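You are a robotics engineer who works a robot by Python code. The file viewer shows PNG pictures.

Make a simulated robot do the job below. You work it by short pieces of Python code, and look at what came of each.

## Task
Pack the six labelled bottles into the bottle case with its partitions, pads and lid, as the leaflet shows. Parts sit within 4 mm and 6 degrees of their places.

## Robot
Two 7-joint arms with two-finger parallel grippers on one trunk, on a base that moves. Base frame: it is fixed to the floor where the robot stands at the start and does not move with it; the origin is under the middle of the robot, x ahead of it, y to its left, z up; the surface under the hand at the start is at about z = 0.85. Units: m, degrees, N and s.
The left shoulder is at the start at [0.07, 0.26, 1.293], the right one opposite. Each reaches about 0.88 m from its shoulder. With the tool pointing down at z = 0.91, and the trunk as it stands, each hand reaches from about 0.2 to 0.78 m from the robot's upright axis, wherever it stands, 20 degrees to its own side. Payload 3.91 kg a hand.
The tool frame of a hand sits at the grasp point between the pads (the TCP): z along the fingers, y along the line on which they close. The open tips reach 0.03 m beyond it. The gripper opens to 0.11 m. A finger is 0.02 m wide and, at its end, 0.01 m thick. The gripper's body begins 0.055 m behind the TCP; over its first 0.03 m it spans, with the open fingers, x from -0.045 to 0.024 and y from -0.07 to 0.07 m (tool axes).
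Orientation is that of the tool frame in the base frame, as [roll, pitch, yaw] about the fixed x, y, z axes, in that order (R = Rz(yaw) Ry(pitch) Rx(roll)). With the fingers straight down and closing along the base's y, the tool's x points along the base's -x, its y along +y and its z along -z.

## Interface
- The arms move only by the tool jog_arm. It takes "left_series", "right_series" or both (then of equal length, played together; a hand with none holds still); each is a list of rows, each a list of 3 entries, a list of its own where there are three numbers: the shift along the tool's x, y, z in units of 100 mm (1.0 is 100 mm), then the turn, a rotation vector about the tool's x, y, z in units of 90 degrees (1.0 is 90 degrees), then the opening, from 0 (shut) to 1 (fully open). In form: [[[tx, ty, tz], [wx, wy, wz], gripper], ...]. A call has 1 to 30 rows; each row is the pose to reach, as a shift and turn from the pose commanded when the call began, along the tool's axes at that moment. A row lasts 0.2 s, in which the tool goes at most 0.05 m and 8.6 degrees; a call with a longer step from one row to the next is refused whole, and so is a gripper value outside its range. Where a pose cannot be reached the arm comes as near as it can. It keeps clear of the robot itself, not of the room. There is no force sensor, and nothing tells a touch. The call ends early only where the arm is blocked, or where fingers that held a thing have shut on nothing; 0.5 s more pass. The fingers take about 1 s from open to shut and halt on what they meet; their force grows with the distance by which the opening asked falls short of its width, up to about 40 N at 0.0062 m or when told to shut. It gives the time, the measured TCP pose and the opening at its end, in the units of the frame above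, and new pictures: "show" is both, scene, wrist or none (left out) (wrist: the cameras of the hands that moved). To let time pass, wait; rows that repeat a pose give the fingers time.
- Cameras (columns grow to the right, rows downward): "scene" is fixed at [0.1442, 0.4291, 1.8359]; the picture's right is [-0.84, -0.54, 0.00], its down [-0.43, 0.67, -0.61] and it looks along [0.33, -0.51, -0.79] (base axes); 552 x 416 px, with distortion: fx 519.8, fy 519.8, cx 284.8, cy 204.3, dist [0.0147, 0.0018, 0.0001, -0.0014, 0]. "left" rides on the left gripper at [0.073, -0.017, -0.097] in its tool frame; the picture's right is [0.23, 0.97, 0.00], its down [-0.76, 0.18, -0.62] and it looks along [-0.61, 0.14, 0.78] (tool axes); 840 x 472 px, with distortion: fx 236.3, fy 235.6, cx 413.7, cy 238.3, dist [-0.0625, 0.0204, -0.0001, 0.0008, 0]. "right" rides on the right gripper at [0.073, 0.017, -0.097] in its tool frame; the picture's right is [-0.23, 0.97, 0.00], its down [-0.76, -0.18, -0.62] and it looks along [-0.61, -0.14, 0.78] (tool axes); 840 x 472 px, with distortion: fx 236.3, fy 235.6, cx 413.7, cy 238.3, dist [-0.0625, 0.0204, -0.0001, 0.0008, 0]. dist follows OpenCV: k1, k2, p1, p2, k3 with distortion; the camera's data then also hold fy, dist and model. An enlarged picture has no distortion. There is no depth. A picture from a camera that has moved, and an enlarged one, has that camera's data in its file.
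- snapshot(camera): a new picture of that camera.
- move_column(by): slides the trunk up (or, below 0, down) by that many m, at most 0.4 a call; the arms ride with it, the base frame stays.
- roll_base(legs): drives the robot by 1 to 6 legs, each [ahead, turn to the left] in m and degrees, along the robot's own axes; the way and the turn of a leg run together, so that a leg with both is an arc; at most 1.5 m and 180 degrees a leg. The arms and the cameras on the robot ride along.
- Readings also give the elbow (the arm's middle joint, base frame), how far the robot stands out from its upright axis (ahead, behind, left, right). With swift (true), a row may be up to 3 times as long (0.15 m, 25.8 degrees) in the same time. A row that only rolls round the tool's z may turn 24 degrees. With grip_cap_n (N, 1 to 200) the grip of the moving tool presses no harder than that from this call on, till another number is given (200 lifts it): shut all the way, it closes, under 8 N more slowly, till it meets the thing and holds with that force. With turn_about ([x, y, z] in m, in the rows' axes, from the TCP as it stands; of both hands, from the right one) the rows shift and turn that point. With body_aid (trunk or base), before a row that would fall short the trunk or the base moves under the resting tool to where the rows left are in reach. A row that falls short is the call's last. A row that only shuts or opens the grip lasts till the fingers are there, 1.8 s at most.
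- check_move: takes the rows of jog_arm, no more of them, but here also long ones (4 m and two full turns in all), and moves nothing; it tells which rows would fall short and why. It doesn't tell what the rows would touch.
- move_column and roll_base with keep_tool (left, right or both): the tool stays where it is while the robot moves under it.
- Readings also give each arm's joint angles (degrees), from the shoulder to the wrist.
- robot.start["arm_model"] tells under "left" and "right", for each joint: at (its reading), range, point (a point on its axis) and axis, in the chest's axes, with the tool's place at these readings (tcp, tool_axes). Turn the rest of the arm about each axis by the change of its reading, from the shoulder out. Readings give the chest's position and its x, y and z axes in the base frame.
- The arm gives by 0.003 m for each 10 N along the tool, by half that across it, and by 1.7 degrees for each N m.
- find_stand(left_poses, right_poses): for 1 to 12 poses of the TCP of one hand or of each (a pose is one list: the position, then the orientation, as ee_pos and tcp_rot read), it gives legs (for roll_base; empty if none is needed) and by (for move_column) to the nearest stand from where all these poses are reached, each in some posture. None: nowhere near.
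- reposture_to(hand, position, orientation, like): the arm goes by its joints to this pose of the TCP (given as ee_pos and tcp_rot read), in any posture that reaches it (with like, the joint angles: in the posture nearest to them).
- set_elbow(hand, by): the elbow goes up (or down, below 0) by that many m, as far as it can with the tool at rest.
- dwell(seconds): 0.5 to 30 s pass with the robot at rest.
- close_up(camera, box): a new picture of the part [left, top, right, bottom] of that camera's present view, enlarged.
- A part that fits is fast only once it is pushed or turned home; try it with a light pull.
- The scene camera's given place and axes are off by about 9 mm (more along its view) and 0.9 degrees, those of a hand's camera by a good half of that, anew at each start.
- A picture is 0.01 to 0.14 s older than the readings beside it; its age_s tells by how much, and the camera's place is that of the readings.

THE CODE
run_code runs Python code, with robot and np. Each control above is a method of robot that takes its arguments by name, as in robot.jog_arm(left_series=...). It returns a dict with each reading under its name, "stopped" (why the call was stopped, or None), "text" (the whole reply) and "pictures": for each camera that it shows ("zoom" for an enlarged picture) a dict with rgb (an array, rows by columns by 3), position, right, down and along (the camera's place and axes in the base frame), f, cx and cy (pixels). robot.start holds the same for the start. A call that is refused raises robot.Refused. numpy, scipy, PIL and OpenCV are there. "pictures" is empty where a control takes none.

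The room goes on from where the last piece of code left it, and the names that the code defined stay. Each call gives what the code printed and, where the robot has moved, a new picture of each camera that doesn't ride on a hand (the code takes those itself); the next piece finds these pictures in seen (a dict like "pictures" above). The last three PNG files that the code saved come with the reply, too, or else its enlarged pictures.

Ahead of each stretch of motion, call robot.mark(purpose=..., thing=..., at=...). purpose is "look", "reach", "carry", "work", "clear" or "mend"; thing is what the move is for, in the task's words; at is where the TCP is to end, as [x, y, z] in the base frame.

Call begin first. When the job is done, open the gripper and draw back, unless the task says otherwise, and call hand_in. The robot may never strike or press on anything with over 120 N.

Request:
begin()

```text
The code runs in /workdir/runs/start0.
t: 0.0
left_ee_pos: [0.5374, 0.2819, 1.1545]
left_tcp_rot: [179.9, 0.1, 179.9]
left_gripper_width: 0.1096
left_joint angles: [116.5, 34.7, -109.0, 98.2, -83.6, 20.8, 151.0]
left_elbow: [0.3665, 0.4515, 1.4306]
right_ee_pos: [0.3742, -0.1022, 1.2049]
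right_tcp_rot: [180.0, 0.0, 180.0]
right_gripper_width: 0.1102
right_joint angles: [118.9, 17.6, -85.1, 128.3, -82.5, 29.8, -156.0]
right_elbow: [0.3914, -0.3479, 1.4742]
trunk travel left (down, up): [-0.803, 0.137]
robot x, y, heading: [0.0002, 0.0006, -0.2]
stands out: [0.589, 0.284, 0.529, 0.413]
chest position: [0.0008, -0.0, 1.2937]
chest axes: [[1.0, 0.0, -0.0002], [0.0, 1.0, -0.0001], [0.0002, 0.0001, 1.0]]
at 0 s; pictures: scene
```

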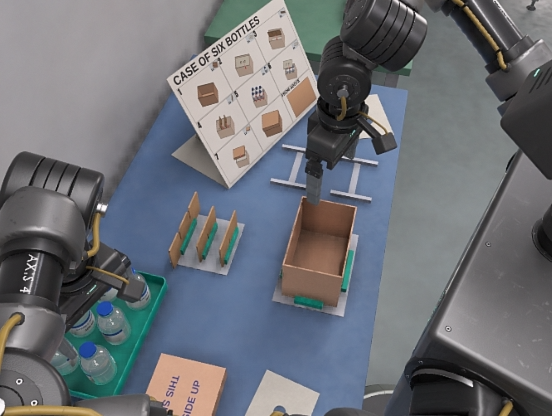

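```python
from PIL import Image
import cv2, json
print(robot.start['text'])
print(robot.start.keys())
def save(p,name): Image.fromarray(p['rgb']).save(name)
r=robot.close_up(camera='scene',box=[160,0,330,190]); p=r['pictures']['zoom']; print({k:v for k,v in p.items() if k!='rgb'}, p['rgb'].shape); save(p,'leaf.png')
r=robot.snapshot(camera='left'); L0=r['pictures']['left']; save(L0,'l.png')
r=robot.snapshot(camera='right'); R0=r['pictures']['right']; save(R0,'r.png')
print({k:v for k,v in R0.items() if k!='rgb'})
```

```text
t: 0.0
left_ee_pos: [0.5374, 0.2819, 1.1545]
left_tcp_rot: [179.9, 0.1, 179.9]
left_gripper_width: 0.1096
left_joint angles: [116.5, 34.7, -109.0, 98.2, -83.6, 20.8, 151.0]
left_elbow: [0.3665, 0.4515, 1.4306]
right_ee_pos: [0.3742, -0.1022, 1.2049]
right_tcp_rot: [180.0, 0.0, 180.0]
right_gripper_width: 0.1102
right_joint angles: [118.9, 17.6, -85.1, 128.3, -82.5, 29.8, -156.0]
right_elbow: [0.3914, -0.3479, 1.4742]
trunk travel left (down, up): [-0.803, 0.137]
robot x, y, heading: [0.0002, 0.0006, -0.2]
stands out: [0.589, 0.284, 0.529, 0.413]
chest position: [0.0008, -0.0, 1.2937]
chest axes: [[1.0, 0.0, -0.0002], [0.0, 1.0, -0.0001], [0.0002, 0.0001, 1.0]]
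dict_keys(['stopped', 'text', 't', 'left_ee_pos', 'left_tcp_rot', 'left_gripper_width', 'left_joint angles', 'left_elbow', 'right_ee_pos', 'right_tcp_rot', 'right_gripper_width', 'right_joint angles', 'right_elbow', 'trunk travel left (down, up)', 'robot x, y, heading', 'stands out', 'chest position', 'chest axes', 'pictures', 'arm_model'])
{'position': array([0.1442, 0.4291, 1.8359]), 'right': array([-0.8412, -0.5407,  0.    ]), 'down': array([-0.4293,  0.6678, -0.6081]), 'along': array([ 0.3288, -0.5115, -0.7939]), 'f': 1144.0, 'cx': 363.3, 'cy': 448.6, 'age_s': 0.033} (417, 552, 3)
{'position': array([ 0.3004, -0.0852,  1.3036]), 'right': array([2.276e-01, 9.738e-01, 5.000e-04]), 'down': array([ 0.7619, -0.1783,  0.6227]), 'along': array([ 0.6064, -0.1414, -0.7825]), 'f': 236.3, 'cx': 413.7, 'cy': 238.3, 'fy': 235.6, 'dist': array([-0.0625,  0.0204, -0.0001,  0.0008,  0.    ]), 'model': 'radial', 'age_s': 0.023}
at 0 s; pictures: leaf.png, l.png, r.png
```

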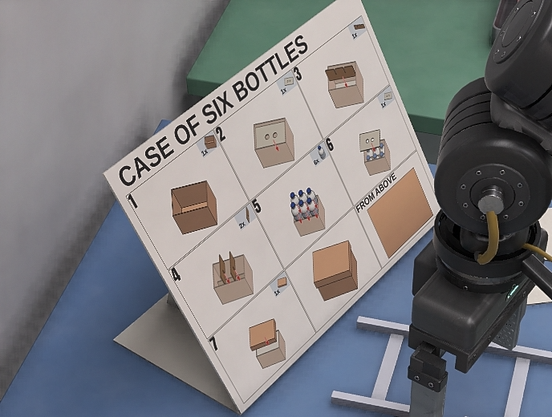

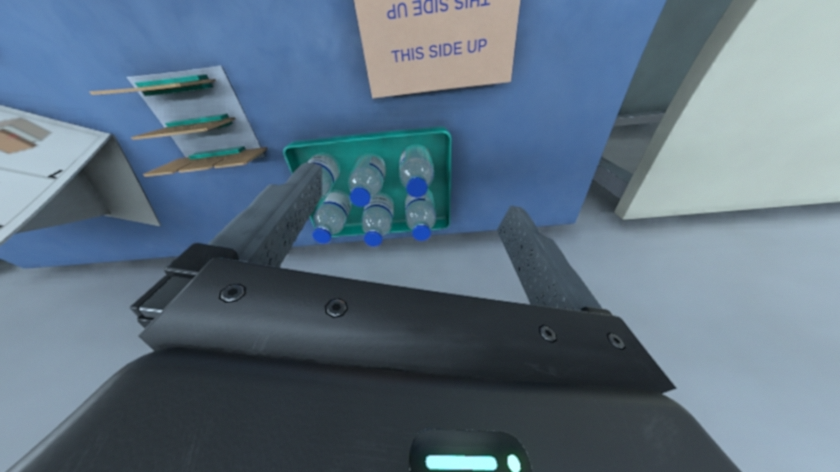

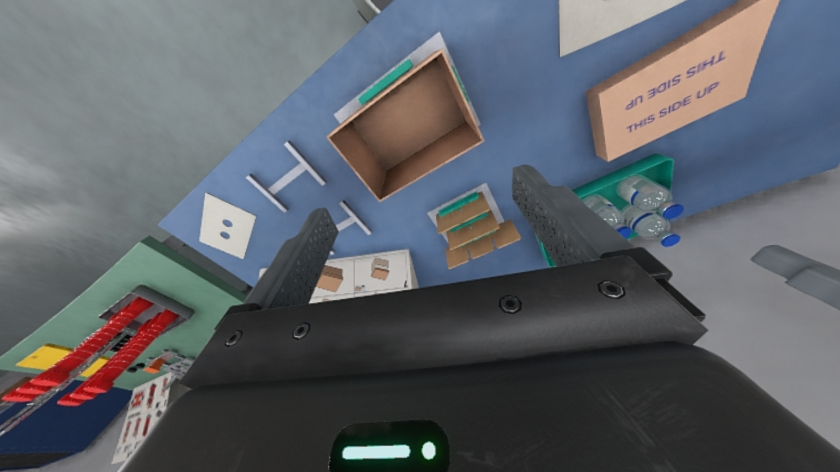

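```python
def zoom(cam,box,name=None):
    p=robot.close_up(camera=cam,box=[int(b) for b in box])['pictures']['zoom']
    if name: save(p,name)
    return p
def tile(ims,name,cols=2,scale=1):
    ims=[i['rgb'] if isinstance(i,dict) else i for i in ims]
    h=max(i.shape[0] for i in ims); w=max(i.shape[1] for i in ims)
    rows=(len(ims)+cols-1)//cols
    out=np.zeros((rows*h,cols*w,3),np.uint8)
    for k,i in enumerate(ims):
        out[(k//cols)*h:(k//cols)*h+i.shape[0],(k%cols)*w:(k%cols)*w+i.shape[1]]=i
    if scale!=1: out=cv2.resize(out,None,fx=scale,fy=scale,interpolation=cv2.INTER_CUBIC)
    Image.fromarray(out).save(name)
cs=[(205,88),(243,60),(277,34),(225,121),(260,92),(291,65),(241,152),(272,122),(299,98)]
zs=[zoom('scene',[c[0]-32,c[1]-24,c[0]+32,c[1]+24]) for c in cs]
tile(zs[:4],'a.png'); tile(zs[4:8],'b.png'); tile(zs[8:],'c.png',1)
```

```text
at 0 s; pictures: a.png, b.png, c.png
```

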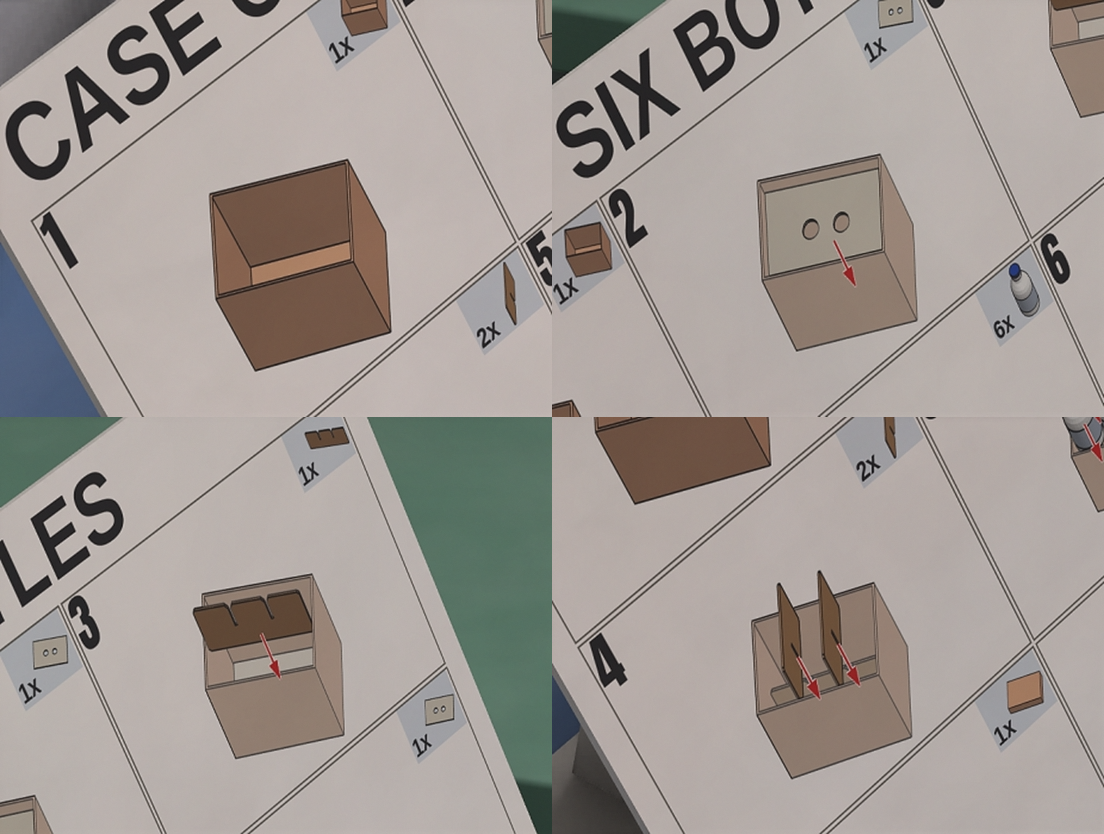

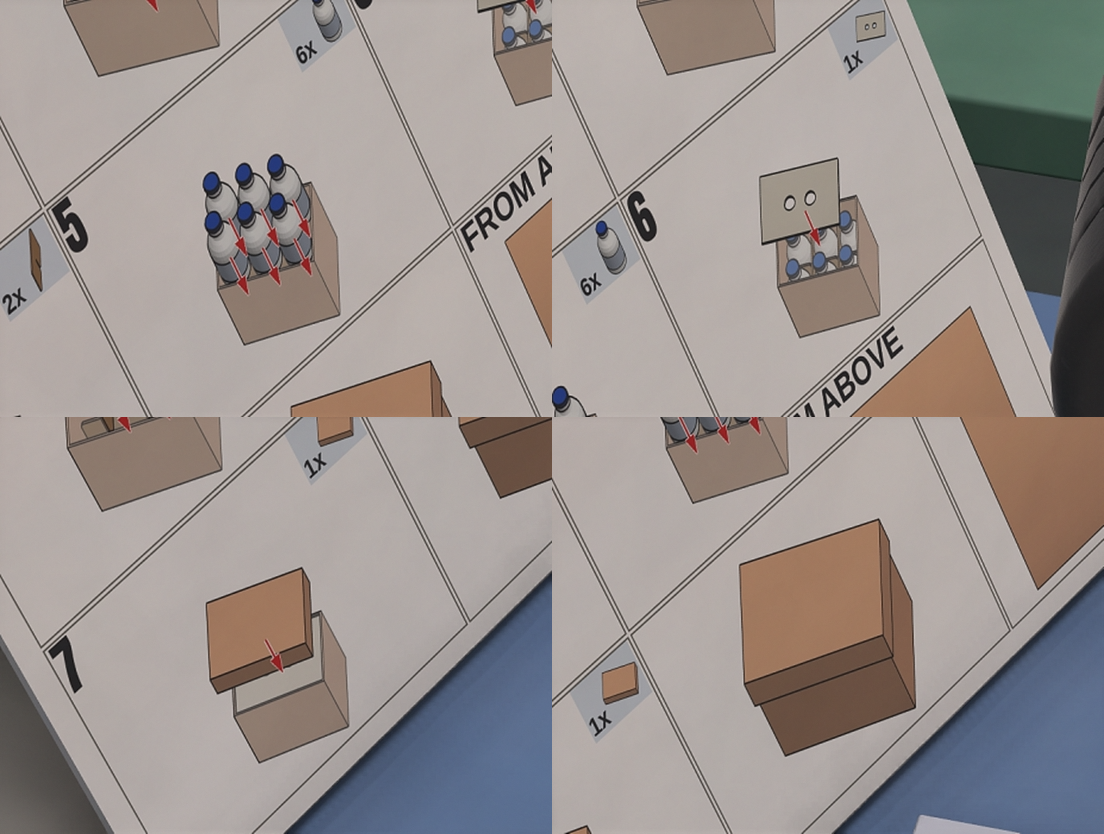

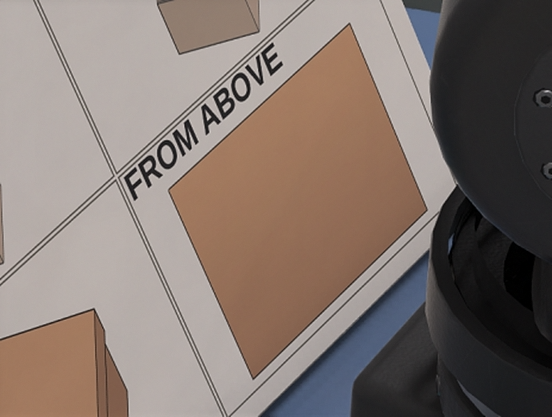

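```python
S0=robot.start['pictures']['scene']
zc=zoom('scene',[250,185,410,325]); zp=zoom('scene',[150,180,280,285]); zl=zoom('scene',[130,320,330,416]); zb=zoom('scene',[30,260,190,416])
tile([zc,zp,zl,zb],'a.png')
z1=zoom('scene',[255,80,415,215]); z2=zoom('right',[170,130,400,300]); z3=zoom('right',[310,20,530,210]); z4=zoom('right',[410,170,540,280])
tile([z1,z2,z3,z4],'b.png')
z5=zoom('right',[540,0,800,180]); z6=zoom('left',[70,40,290,200]); z7=zoom('left',[270,110,470,260]); z8=zoom('left',[330,0,550,130])
tile([z5,z6,z7,z8],'c.png')
```

```text
at 0 s; pictures: a.png, b.png, c.png
```

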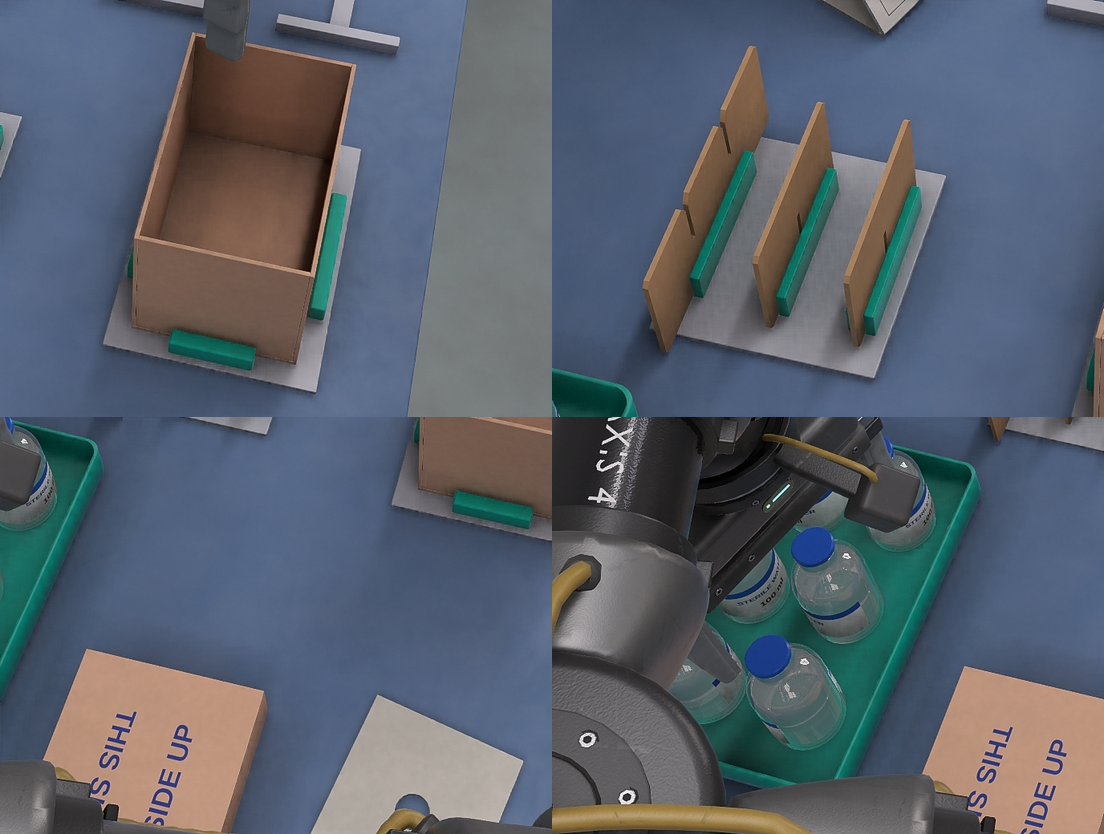

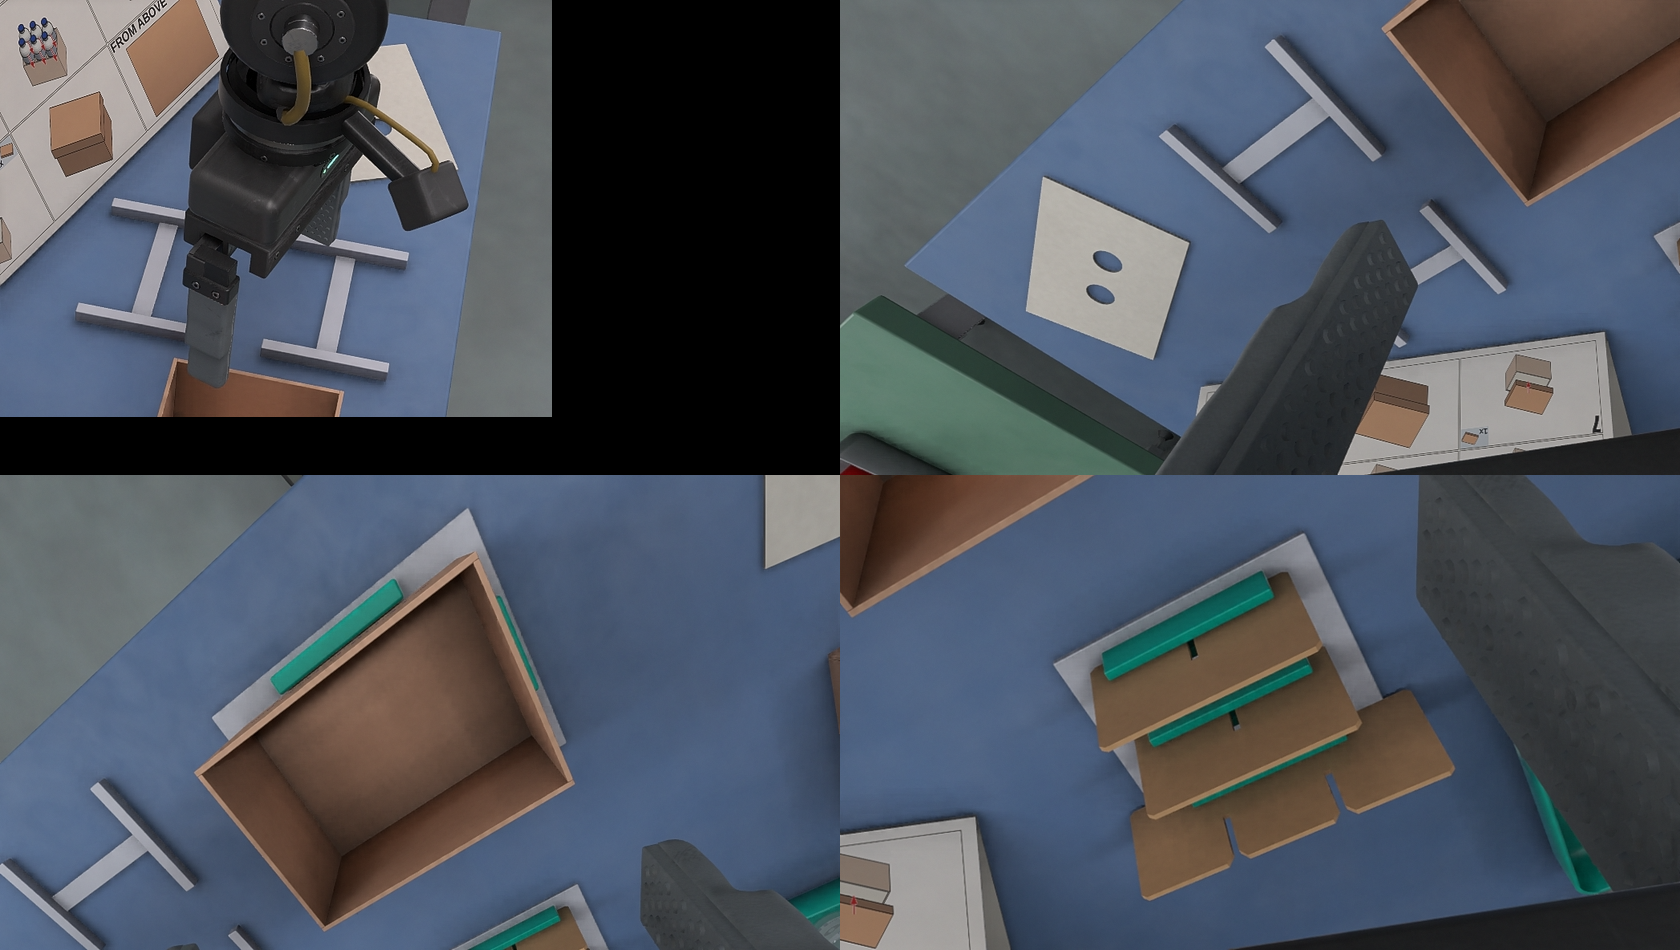

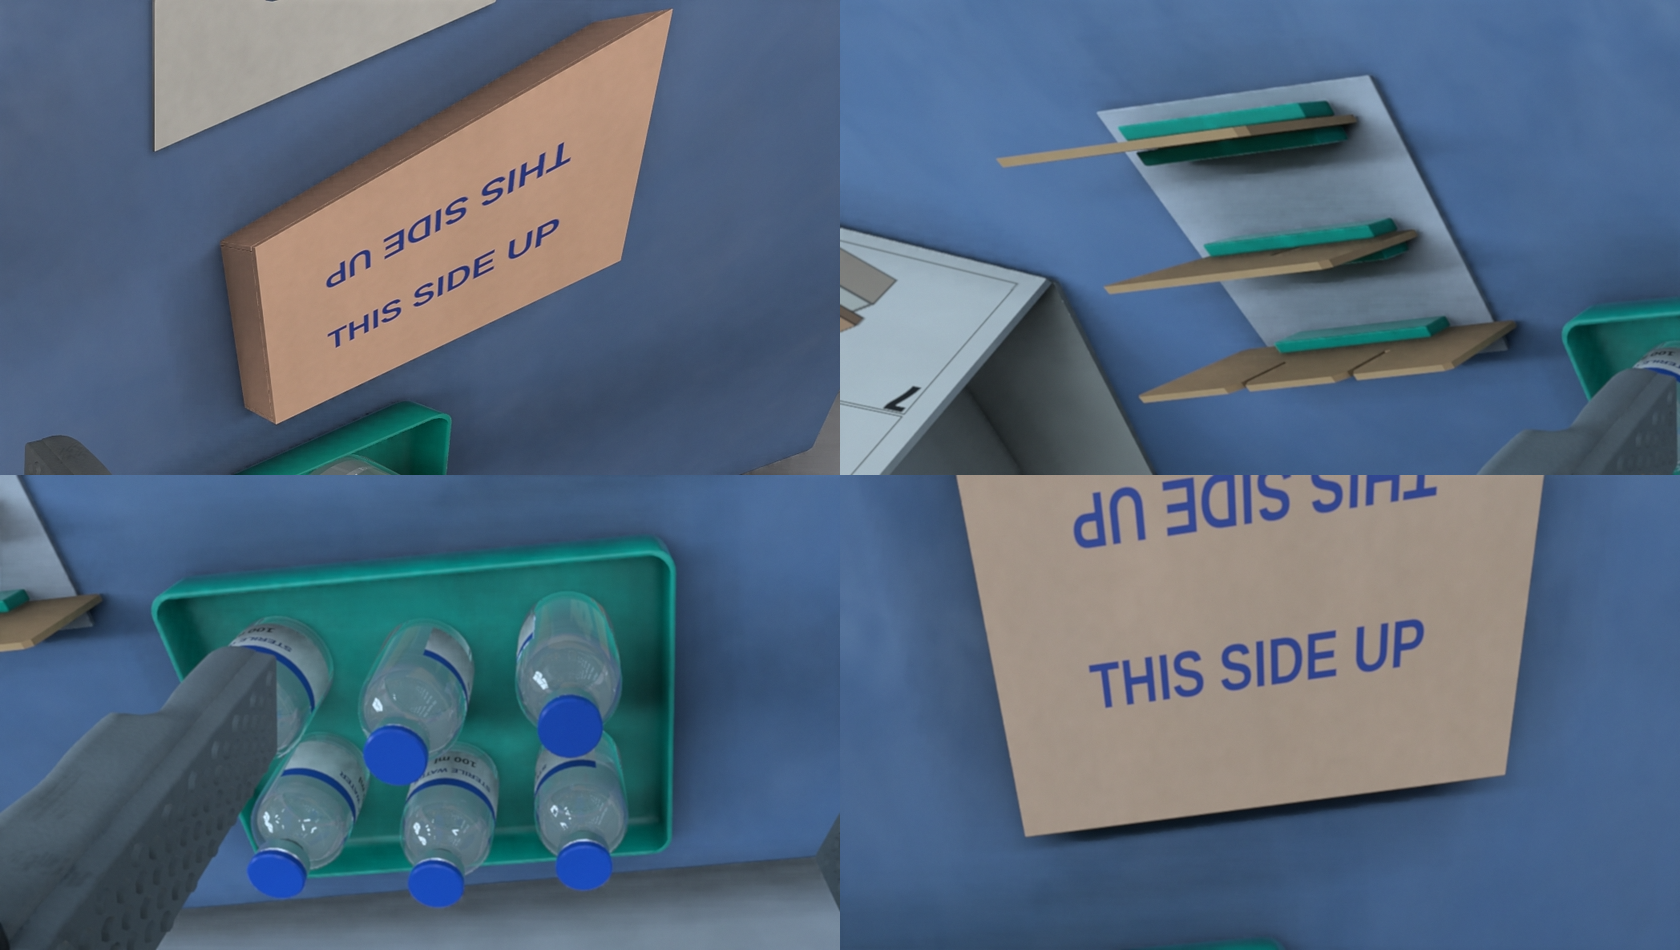

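```python
from scipy.spatial.transform import Rotation as Rot
from scipy.optimize import least_squares
np.set_printoptions(precision=4,suppress=True,linewidth=150)
def camR(p): 
    M=np.stack([p['right'],p['down'],p['along']],1); U,_,Vt=np.linalg.svd(M); return U@Vt
def nrm(p,u,v):
    if 'dist' in p:
        K=np.array([[p['f'],0,p['cx']],[0,p['fy'],p['cy']],[0,0,1]])
        x=cv2.undistortPointsIter(np.array([[[u,v]]],float),K,np.array(p['dist']),None,None,(3,100,1e-9))[0,0]
        return np.array([x[0],x[1],1])
    return np.array([(u-p['cx'])/p['f'],(v-p['cy'])/p['f'],1])
def ray(p,u,v):
    d=camR(p)@nrm(p,u,v); return np.array(p['position']),d/np.linalg.norm(d)
def onz(p,u,v,z):
    o,d=ray(p,u,v); return o+d*(z-o[2])/d[2]
def proj(p,X):
    X=np.atleast_2d(np.array(X,float)); c=(X-p['position'])@camR(p)
    if 'dist' in p:
        K=np.array([[p['f'],0,p['cx']],[0,p['fy'],p['cy']],[0,0,1]])
        return cv2.projectPoints(c,np.zeros(3),np.zeros(3),K,np.array(p['dist']))[0][:,0]
    return c[:,:2]/c[:,2:]*p['f']+[p['cx'],p['cy']]
def tri(obs):
    A=np.zeros((3,3));b=np.zeros(3);rs=[ray(*o) for o in obs]
    for o,d in rs:
        M=np.eye(3)-np.outer(d,d);A+=M;b+=M@o
    X=np.linalg.solve(A,b)
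    return X,[round(1000*np.linalg.norm((np.eye(3)-np.outer(d,d))@(X-o)),1) for o,d in rs]
pts={'cA':[(zc,193,33),(z3,325,455)],'cB':[(zc,355,65),(z3,195,297)],'cC':[(zc,311,274),(z3,476,77)],'cD':[(zc,134,237),(z3,574,308)],
'pC':[(zc,317,391),(z3,468,34)],'pB':[(zc,361,149),(z3,212,242)],
'rB':[(zp,945-552,176),(z4,1054-840,664-475),(z6,1098-840,112)],'rC':[(zp,874-552,377),(z4,1304-840,533-475),(z6,1369-840,75)],
'x1a':[(zp,906-552,121),(z4,1105-840,750-475),(z6,999-840,162)],'x1b':[(zp,847-552,281),(z4,1322-840,650-475),(z6,1243-840,131)],
'x2a':[(zp,820-552,103),(z4,1152-840,817-475),(z6,1106-840,290)],'x2b':[(zp,756-552,262),(z4,1360-840,724-475),(z6,1325-840,265)],
'La':[(zp,752-552,47),(z4,1146-840,898-475),(z6,1141-840,399)],'Lb':[(zp,646-552,285),(z4,1454-840,769-475),(z6,1456-840,366)],
'lid1':[(zl,87,649-417),(z5,276,424),(z8,1026-840,836-475)],'lid2':[(zl,264,691-417),(z5,256,248)],'lid4':[(z5,621,260),(z8,1505-840,774-475)],
'pad1':[(zl,378,695-417),(z5,155,151)],
'padR':[(z1,406,44),(z2,1044-840,177)],'tab':[(z1,501,32),(z2,905-840,265)]}
for k,o in pts.items(): print(k,*tri(o))
```

```text
cA [ 0.4971 -0.194   0.9291] [np.float64(2.4), np.float64(2.4)]
cB [ 0.3749 -0.235   0.9305] [np.float64(8.7), np.float64(8.7)]
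cC [ 0.3101 -0.0479  0.963 ] [np.float64(9.8), np.float64(9.8)]
cD [ 0.4255 -0.0089  0.9567] [np.float64(6.1), np.float64(6.1)]
pC [ 0.2878 -0.037   0.838 ] [np.float64(8.9), np.float64(8.9)]
pB [ 0.3613 -0.2487  0.8161] [np.float64(9.7), np.float64(9.7)]
rB [ 0.5832 -0.1124  0.8645] [np.float64(16.5), np.float64(7.8), np.float64(9.9)]
rC [0.5394 0.0163 0.8622] [np.float64(15.7), np.float64(6.3), np.float64(10.7)]
x1a [ 0.5919 -0.0934  0.9321] [np.float64(15.5), np.float64(7.2), np.float64(9.7)]
x1b [0.5584 0.0068 0.931 ] [np.float64(14.2), np.float64(5.7), np.float64(10.2)]
x2a [ 0.6397 -0.0783  0.9307] [np.float64(15.4), np.float64(6.2), np.float64(10.4)]
x2b [0.6057 0.0223 0.9293] [np.float64(14.6), np.float64(5.0), np.float64(10.9)]
La [ 0.6965 -0.0896  0.93  ] [np.float64(15.5), np.float64(5.6), np.float64(10.9)]
Lb [0.6455 0.0655 0.9258] [np.float64(13.1), np.float64(2.9), np.float64(10.9)]
lid1 [0.5306 0.23   0.8895] [np.float64(13.9), np.float64(2.7), np.float64(11.9)]
lid2 [0.4187 0.1953 0.8763] [np.float64(6.6), np.float64(6.6)]
lid4 [0.462  0.3901 0.8997] [np.float64(0.6), np.float64(0.6)]
pad1 [0.3594 0.1447 0.8404] [np.float64(7.7), np.float64(7.7)]
padR [0.1948 0.315  1.7011] [np.float64(25.3), np.float64(25.3)]
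tab [ 0.4392 -0.6295  0.9449] [np.float64(6.5), np.float64(6.5)]
at 0 s; pictures: none, as the robot has not moved
```

```python
import time
r=robot.snapshot(camera='right'); print(r['text']); print(r.keys())
print(json.dumps(robot.start['arm_model'],default=lambda o:np.array(o).tolist()))
f1=zoom('right',[260,195,380,263]); f2=zoom('right',[480,155,600,223]); f3=zoom('left',[240,150,360,218]); f4=zoom('left',[470,195,590,263])
tile([f1,f2,f3,f4],'a.png')
f5=zoom('scene',[285,160,350,209]); f6=zoom('scene',[320,120,400,180]); f7=zoom('scene',[295,95,405,180]); f8=zoom('right',[720,230,840,320])
tile([f5,f6,f7,f8],'b.png')
for f in (f1,f2,f3,f4,f5): print({k:v for k,v in f.items() if k!='rgb'},f['rgb'].shape)
```

```text
taken
dict_keys(['stopped', 'text', 'taken', 'pictures'])
{"left": {"at": [116.49, 34.7, -109.01, 98.2, -83.65, 20.84, 151.04], "range": [[-66.0, 170.0], [-23.0, 147.0], [-147.0, 147.0], [2.0, 144.0], [-84.0, 84.0], [-115.0, 115.0], [-172.0, 172.0]], "point": [[0.0698, 0.1877, 0.0001], [0.0698, 0.26, 0.0001], [0.1533, 0.3247, 0.0418], [0.3676, 0.4513, 0.1374], [0.5126, 0.268, 0.1244], [0.5368, 0.2813, 0.052], [0.5368, 0.2813, -0.003]], "axis": [[0.0, -1.0, -0.0001], [-0.4462, -0.0001, 0.8949], [-0.7358, -0.5692, -0.3669], [0.2559, 0.268, -0.9288], [-0.8177, -0.4525, -0.3558], [-0.4841, 0.875, -0.0001], [-0.0001, 0.0, 1.0]], "slides": [false, false, false, false, false, false, false], "tcp": [0.5368, 0.2813, -0.138], "tool_axes": [[-1.0, 0.0001, -0.0001], [0.0001, 1.0, 0.0], [0.0001, 0.0, -1.0]]}, "right": {"at": [118.86, 17.63, -85.14, 128.34, -82.5, 29.81, -156.05], "range": [[-66.0, 170.0], [-23.0, 147.0], [-147.0, 147.0], [2.0, 144.0], [-84.0, 84.0], [-115.0, 115.0], [-172.0, 172.0]], "point": [[0.0698, -0.1879, 0.0001], [0.0698, -0.2603, 0.0001], [0.1645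, -0.2946, 0.0523], [0.3925, -0.3454, 0.181], [0.3376, -0.1181, 0.1702], [0.3729, -0.1024, 0.103], [0.3729, -0.1024, 0.048]], "axis": [[0.0, -1.0, -0.0001], [0.4829, 0.0001, -0.8757], [0.8345, -0.303, 0.4602], [-0.5036, -0.0808, 0.8601], [0.7932, 0.3514, 0.4974], [-0.4052, 0.9142, 0.0004], [0.0001, 0.0005, -1.0]], "slides": [false, false, false, false, false, false, false], "tcp": [0.3729, -0.1023, -0.087], "tool_axes": [[-1.0, 0.0008, -0.0001], [0.0008, 1.0, 0.0005], [0.0001, 0.0005, -1.0]]}}
{'position': array([ 0.3004, -0.0852,  1.3036]), 'right': array([0.2276, 0.9738, 0.0005]), 'down': array([ 0.7619, -0.1783,  0.6227]), 'along': array([ 0.6064, -0.1414, -0.7825]), 'f': 1597.4, 'cx': 1067.9, 'cy': 301.9, 'age_s': 0.023} (475, 840, 3)
{'position': array([ 0.3004, -0.0852,  1.3036]), 'right': array([0.2276, 0.9738, 0.0005]), 'down': array([ 0.7619, -0.1783,  0.6227]), 'along': array([ 0.6064, -0.1414, -0.7825]), 'f': 1570.5, 'cx': -442.9, 'cy': 576.1, 'age_s': 0.023} (475, 840, 3)
{'position': array([0.4657, 0.2641, 1.2519]), 'right': array([-0.227 ,  0.9739, -0.0002]), 'down': array([0.7614, 0.1775, 0.6235]), 'along': array([ 0.6072,  0.1414, -0.7818]), 'f': 1570.5, 'cx': 1198.6, 'cy': 610.3, 'age_s': 0.045} (475, 840, 3)
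{'position': array([0.4657, 0.2641, 1.2519]), 'right': array([-0.227 ,  0.9739, -0.0002]), 'down': array([0.7614, 0.1775, 0.6235]), 'along': array([ 0.6072,  0.1414, -0.7818]), 'f': 1585.3, 'cx': -378.8, 'cy': 301.4, 'age_s': 0.045} (475, 840, 3)
{'position': array([0.1442, 0.4291, 1.8359]), 'right': array([-0.8412, -0.5407,  0.    ]), 'down': array([-0.4293,  0.6678, -0.6081]), 'along': array([ 0.3288, -0.5115, -0.7939]), 'f': 4409.8, 'cx': -1.5, 'cy': 376.4, 'age_s': 0.033} (417, 552, 3)
at 0 s; pictures: a.png, b.png
```

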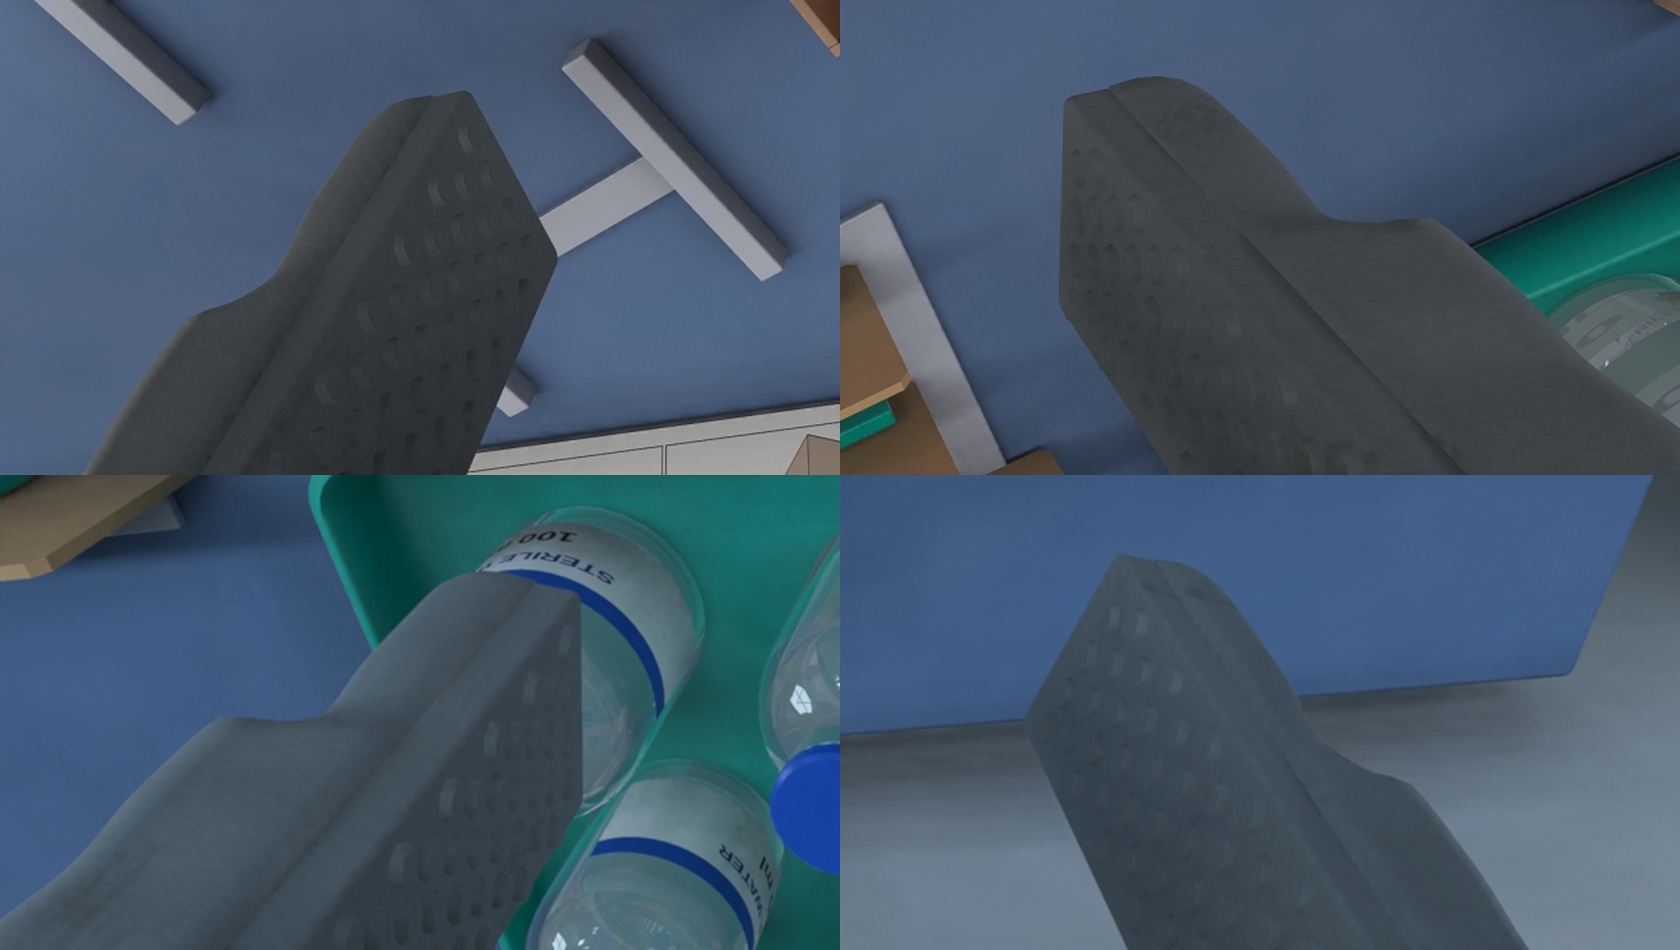

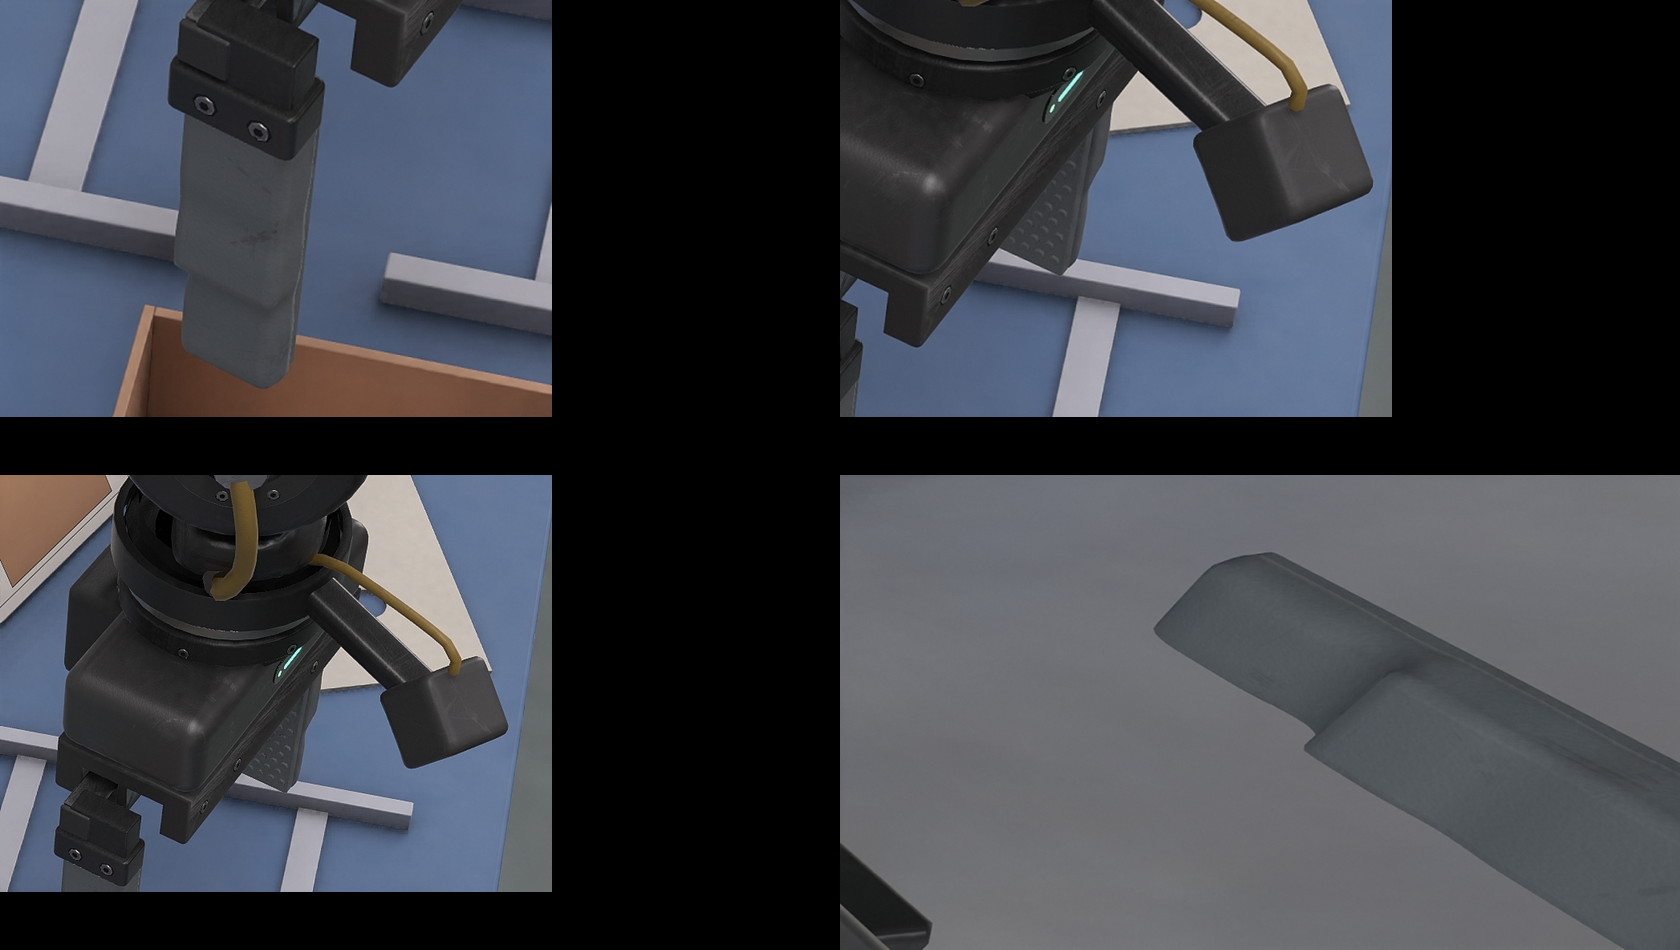

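```python
import pickle
def big(cam,region=None):
    if cam=='scene':
        f=2600.; W,H=2800,2120; cx,cy=1440.,1040.; bw,bh=110,83; reg=region or [0,0,552,416]
    else:
        f=1200.; W,H=4500,2000; cx,cy=2230.,1300.; bw,bh=168,94; reg=region or [0,0,840,350]
    out=np.zeros((H,W,3),np.float32); wt=np.zeros((H,W),np.float32)
    nx=int(np.ceil((reg[2]-reg[0]-bw)/(bw*0.88)))+1; ny=int(np.ceil((reg[3]-reg[1]-bh)/(bh*0.85)))+1
    for x in np.linspace(reg[0],reg[2]-bw,nx):
        for y in np.linspace(reg[1],reg[3]-bh,ny):
            p=zoom(cam,[x,y,x+bw,y+bh]); s=f/p['f']; h,w=p['rgb'].shape[:2]
            tx,ty=cx-s*p['cx'],cy-s*p['cy']
            x0,y0=max(0,int(tx)),max(0,int(ty)); x1,y1=min(W,int(tx+s*w)+1),min(H,int(ty+s*h)+1)
            if x1<=x0 or y1<=y0: continue
            M=np.array([[s,0,tx-x0],[0,s,ty-y0]])
            m=np.minimum.outer(np.minimum(np.arange(h),np.arange(h)[::-1]),np.minimum(np.arange(w),np.arange(w)[::-1])).astype(np.float32); m=np.clip(m-2,0,30)
            a=cv2.warpAffine(p['rgb'],M,(x1-x0,y1-y0),flags=cv2.INTER_CUBIC).astype(np.float32); mm=cv2.warpAffine(m,M,(x1-x0,y1-y0))
            out[y0:y1,x0:x1]+=a*mm[...,None]; wt[y0:y1,x0:x1]+=mm
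    rgb=np.clip(out/np.maximum(wt,1e-6)[...,None],0,255).astype(np.uint8)
    return dict(rgb=rgb,f=f,cx=cx,cy=cy,cam=cam,**{k:np.array(p[k]) for k in('position','right','down','along')})
t=time.time()
B={}
B['s0']=big('scene'); print(time.time()-t)
B['r0']=big('right'); print(time.time()-t)
B['l0']=big('left'); print(time.time()-t)
tile([cv2.resize(B['s0']['rgb'],None,fx=.5,fy=.5,interpolation=cv2.INTER_AREA)],'a.png',1)
```

```text
16.60709810256958
40.29501152038574
63.00653004646301
at 0 s; pictures: a.png
```

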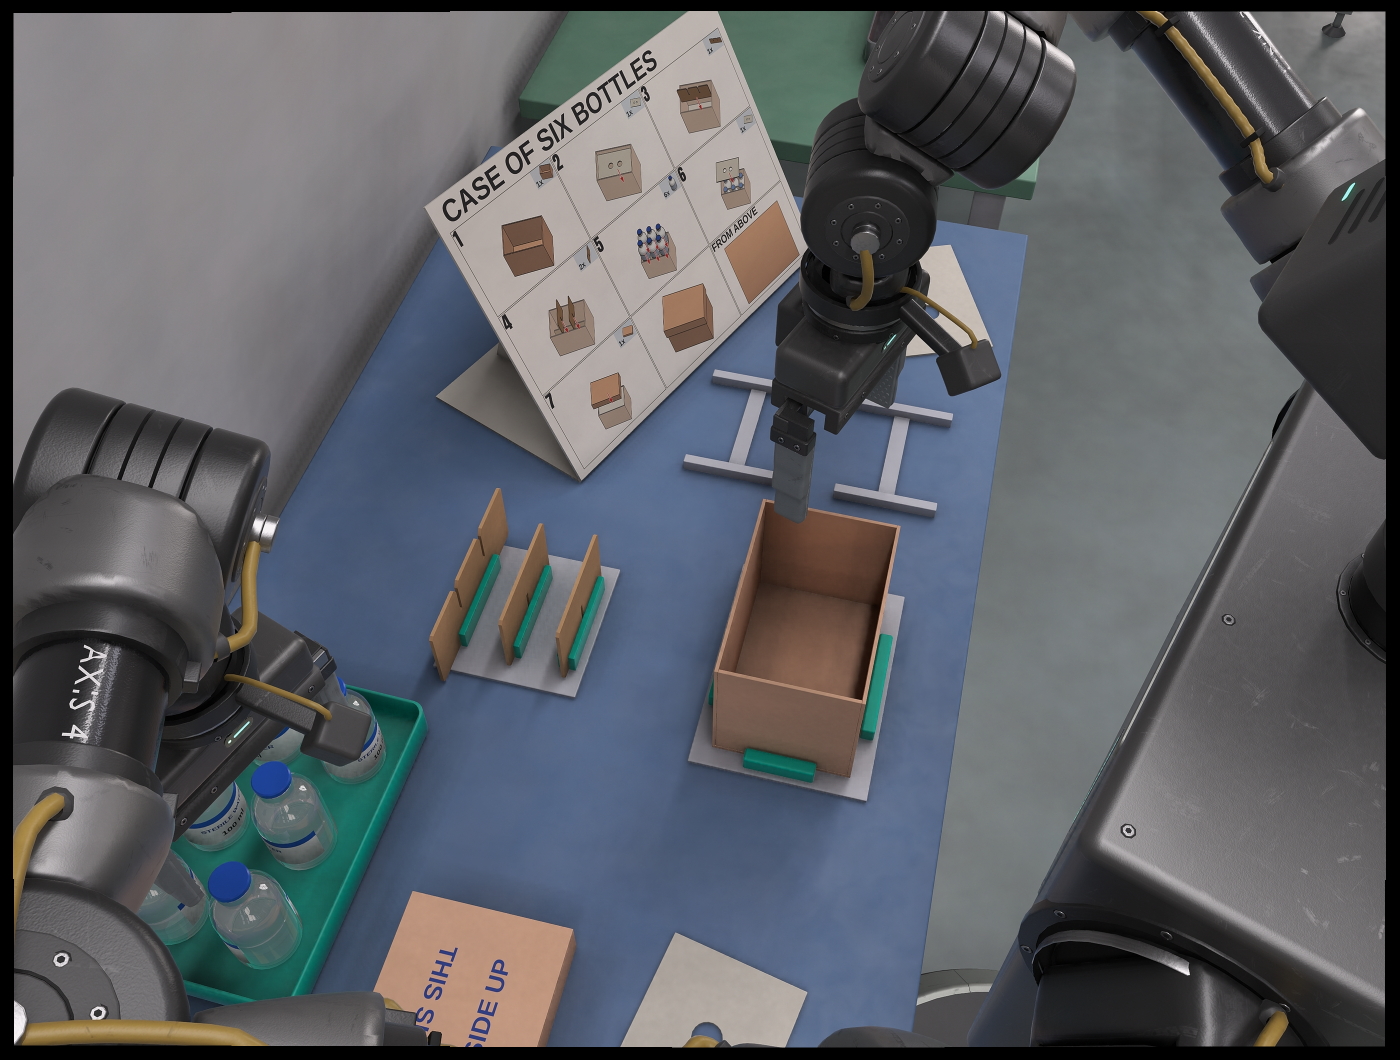

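```python
def conv(p,u,v,q): # pixel of p to pixel of q (same camera)
    n=nrm(p,u,v); return np.array([n[0]*q['f']+q['cx'],n[1]*q['f']+q['cy']])
OBS={}  # (img,name)->uv
for k,uv in dict(cA=(763,500),cB=(900,526),cC=(866,703),cD=(714,671),pC=(867,799),pB=(904,597),pD=(689,760),rB=(620,569),rC=(576,695),lidA=(413,891),lidB=(573,929),p1A=(676,933),p1B=(807,992),tab=(1028,235),p2B=(950,245),p2C=(993,346),h1=(937,506),h2=(835,484),h3=(953,413),h4=(713,370),h5=(685,455),leaf=(582,480)).items():
    OBS['s0',k]=np.array(uv)*2.+.5
for k,(p,u,v) in dict(cA=(z3,325,455),cB=(z3,195,297),cC=(z3,476,77),cD=(z3,574,308),pC=(z3,468,34),pB=(z3,212,242),rB=(z4,214,189),rC=(z4,464,58),lidA=(z5,276,424),lidB=(z5,256,248),lidC=(z5,672,10),lidD=(z5,621,260),p1A=(z5,155,151),p1D=(z5,495,2),tab=(z2,65,265),p2B=(z2,187,312),p2C=(z2,204,177),p2D=(z2,350,242),p2A=(z2,314,359),h1=(z2,425,47),h2=(z2,533,160),h3=(z2,319,137),h5=(z2,655,293),h4=(z2,560,346),leaf=(z2,765,332)).items():
    OBS['r0',k]=conv(p,u,v,B['r0'])
for k,(p,u,v) in dict(rB=(z6,258,112),rC=(z6,529,75),lidA=(z8,186,361),lidD=(z8,665,299),leaf=(z6,210,279)).items():
    OBS['l0',k]=conv(p,u,v,B['l0'])
def patches(keys,name,h=24,s=4,cols=8,uvs=None):
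    ims=[]
    for i,k in enumerate(keys):
        uv=OBS[k] if uvs is None else uvs[i]
        M=np.array([[s,0,h*s-s*uv[0]],[0,s,h*s-s*uv[1]]],float)
        a=cv2.warpAffine(B[k[0]]['rgb'],M,(2*h*s,2*h*s),flags=cv2.INTER_CUBIC).astype(float)
        lo,hi=np.percentile(a,0.5),np.percentile(a,99.5); a=np.ascontiguousarray(np.clip((a-lo)/(hi-lo+1)*235+10,0,255).astype(np.uint8))
        c=h*s; cv2.circle(a,(c,c),2,(255,0,0),-1)
        cv2.putText(a,k[0]+' '+k[1],(3,14),0,.5,(255,255,0),1); a[-1]=0; a[:,-1]=0
        ims.append(a)
    tile(ims,name,cols)
    return dict(keys=list(keys),h=h,s=s,cols=cols,uv=[np.array(OBS[k] if uvs is None else uvs[i]) for i,k in enumerate(keys)])
def pick(P,d):
    for k,(x,y) in d.items():
        w=2*P['h']*P['s']; i=int(y//w)*P['cols']+int(x//w); assert P['keys'][i][1]==k.split(':')[0],(k,P['keys'][i])
        OBS[P['keys'][i]]=P['uv'][i]+(np.array([x%w,y%w])-w/2)/P['s']
Pa=patches([k for k in OBS if k[0]=='s0'],'a.png',h=25,cols=6)
Pb=patches([k for k in OBS if k[0]!='s0'],'b.png',h=25,cols=6)
```

```text
at 0 s; pictures: a.png, b.png
```

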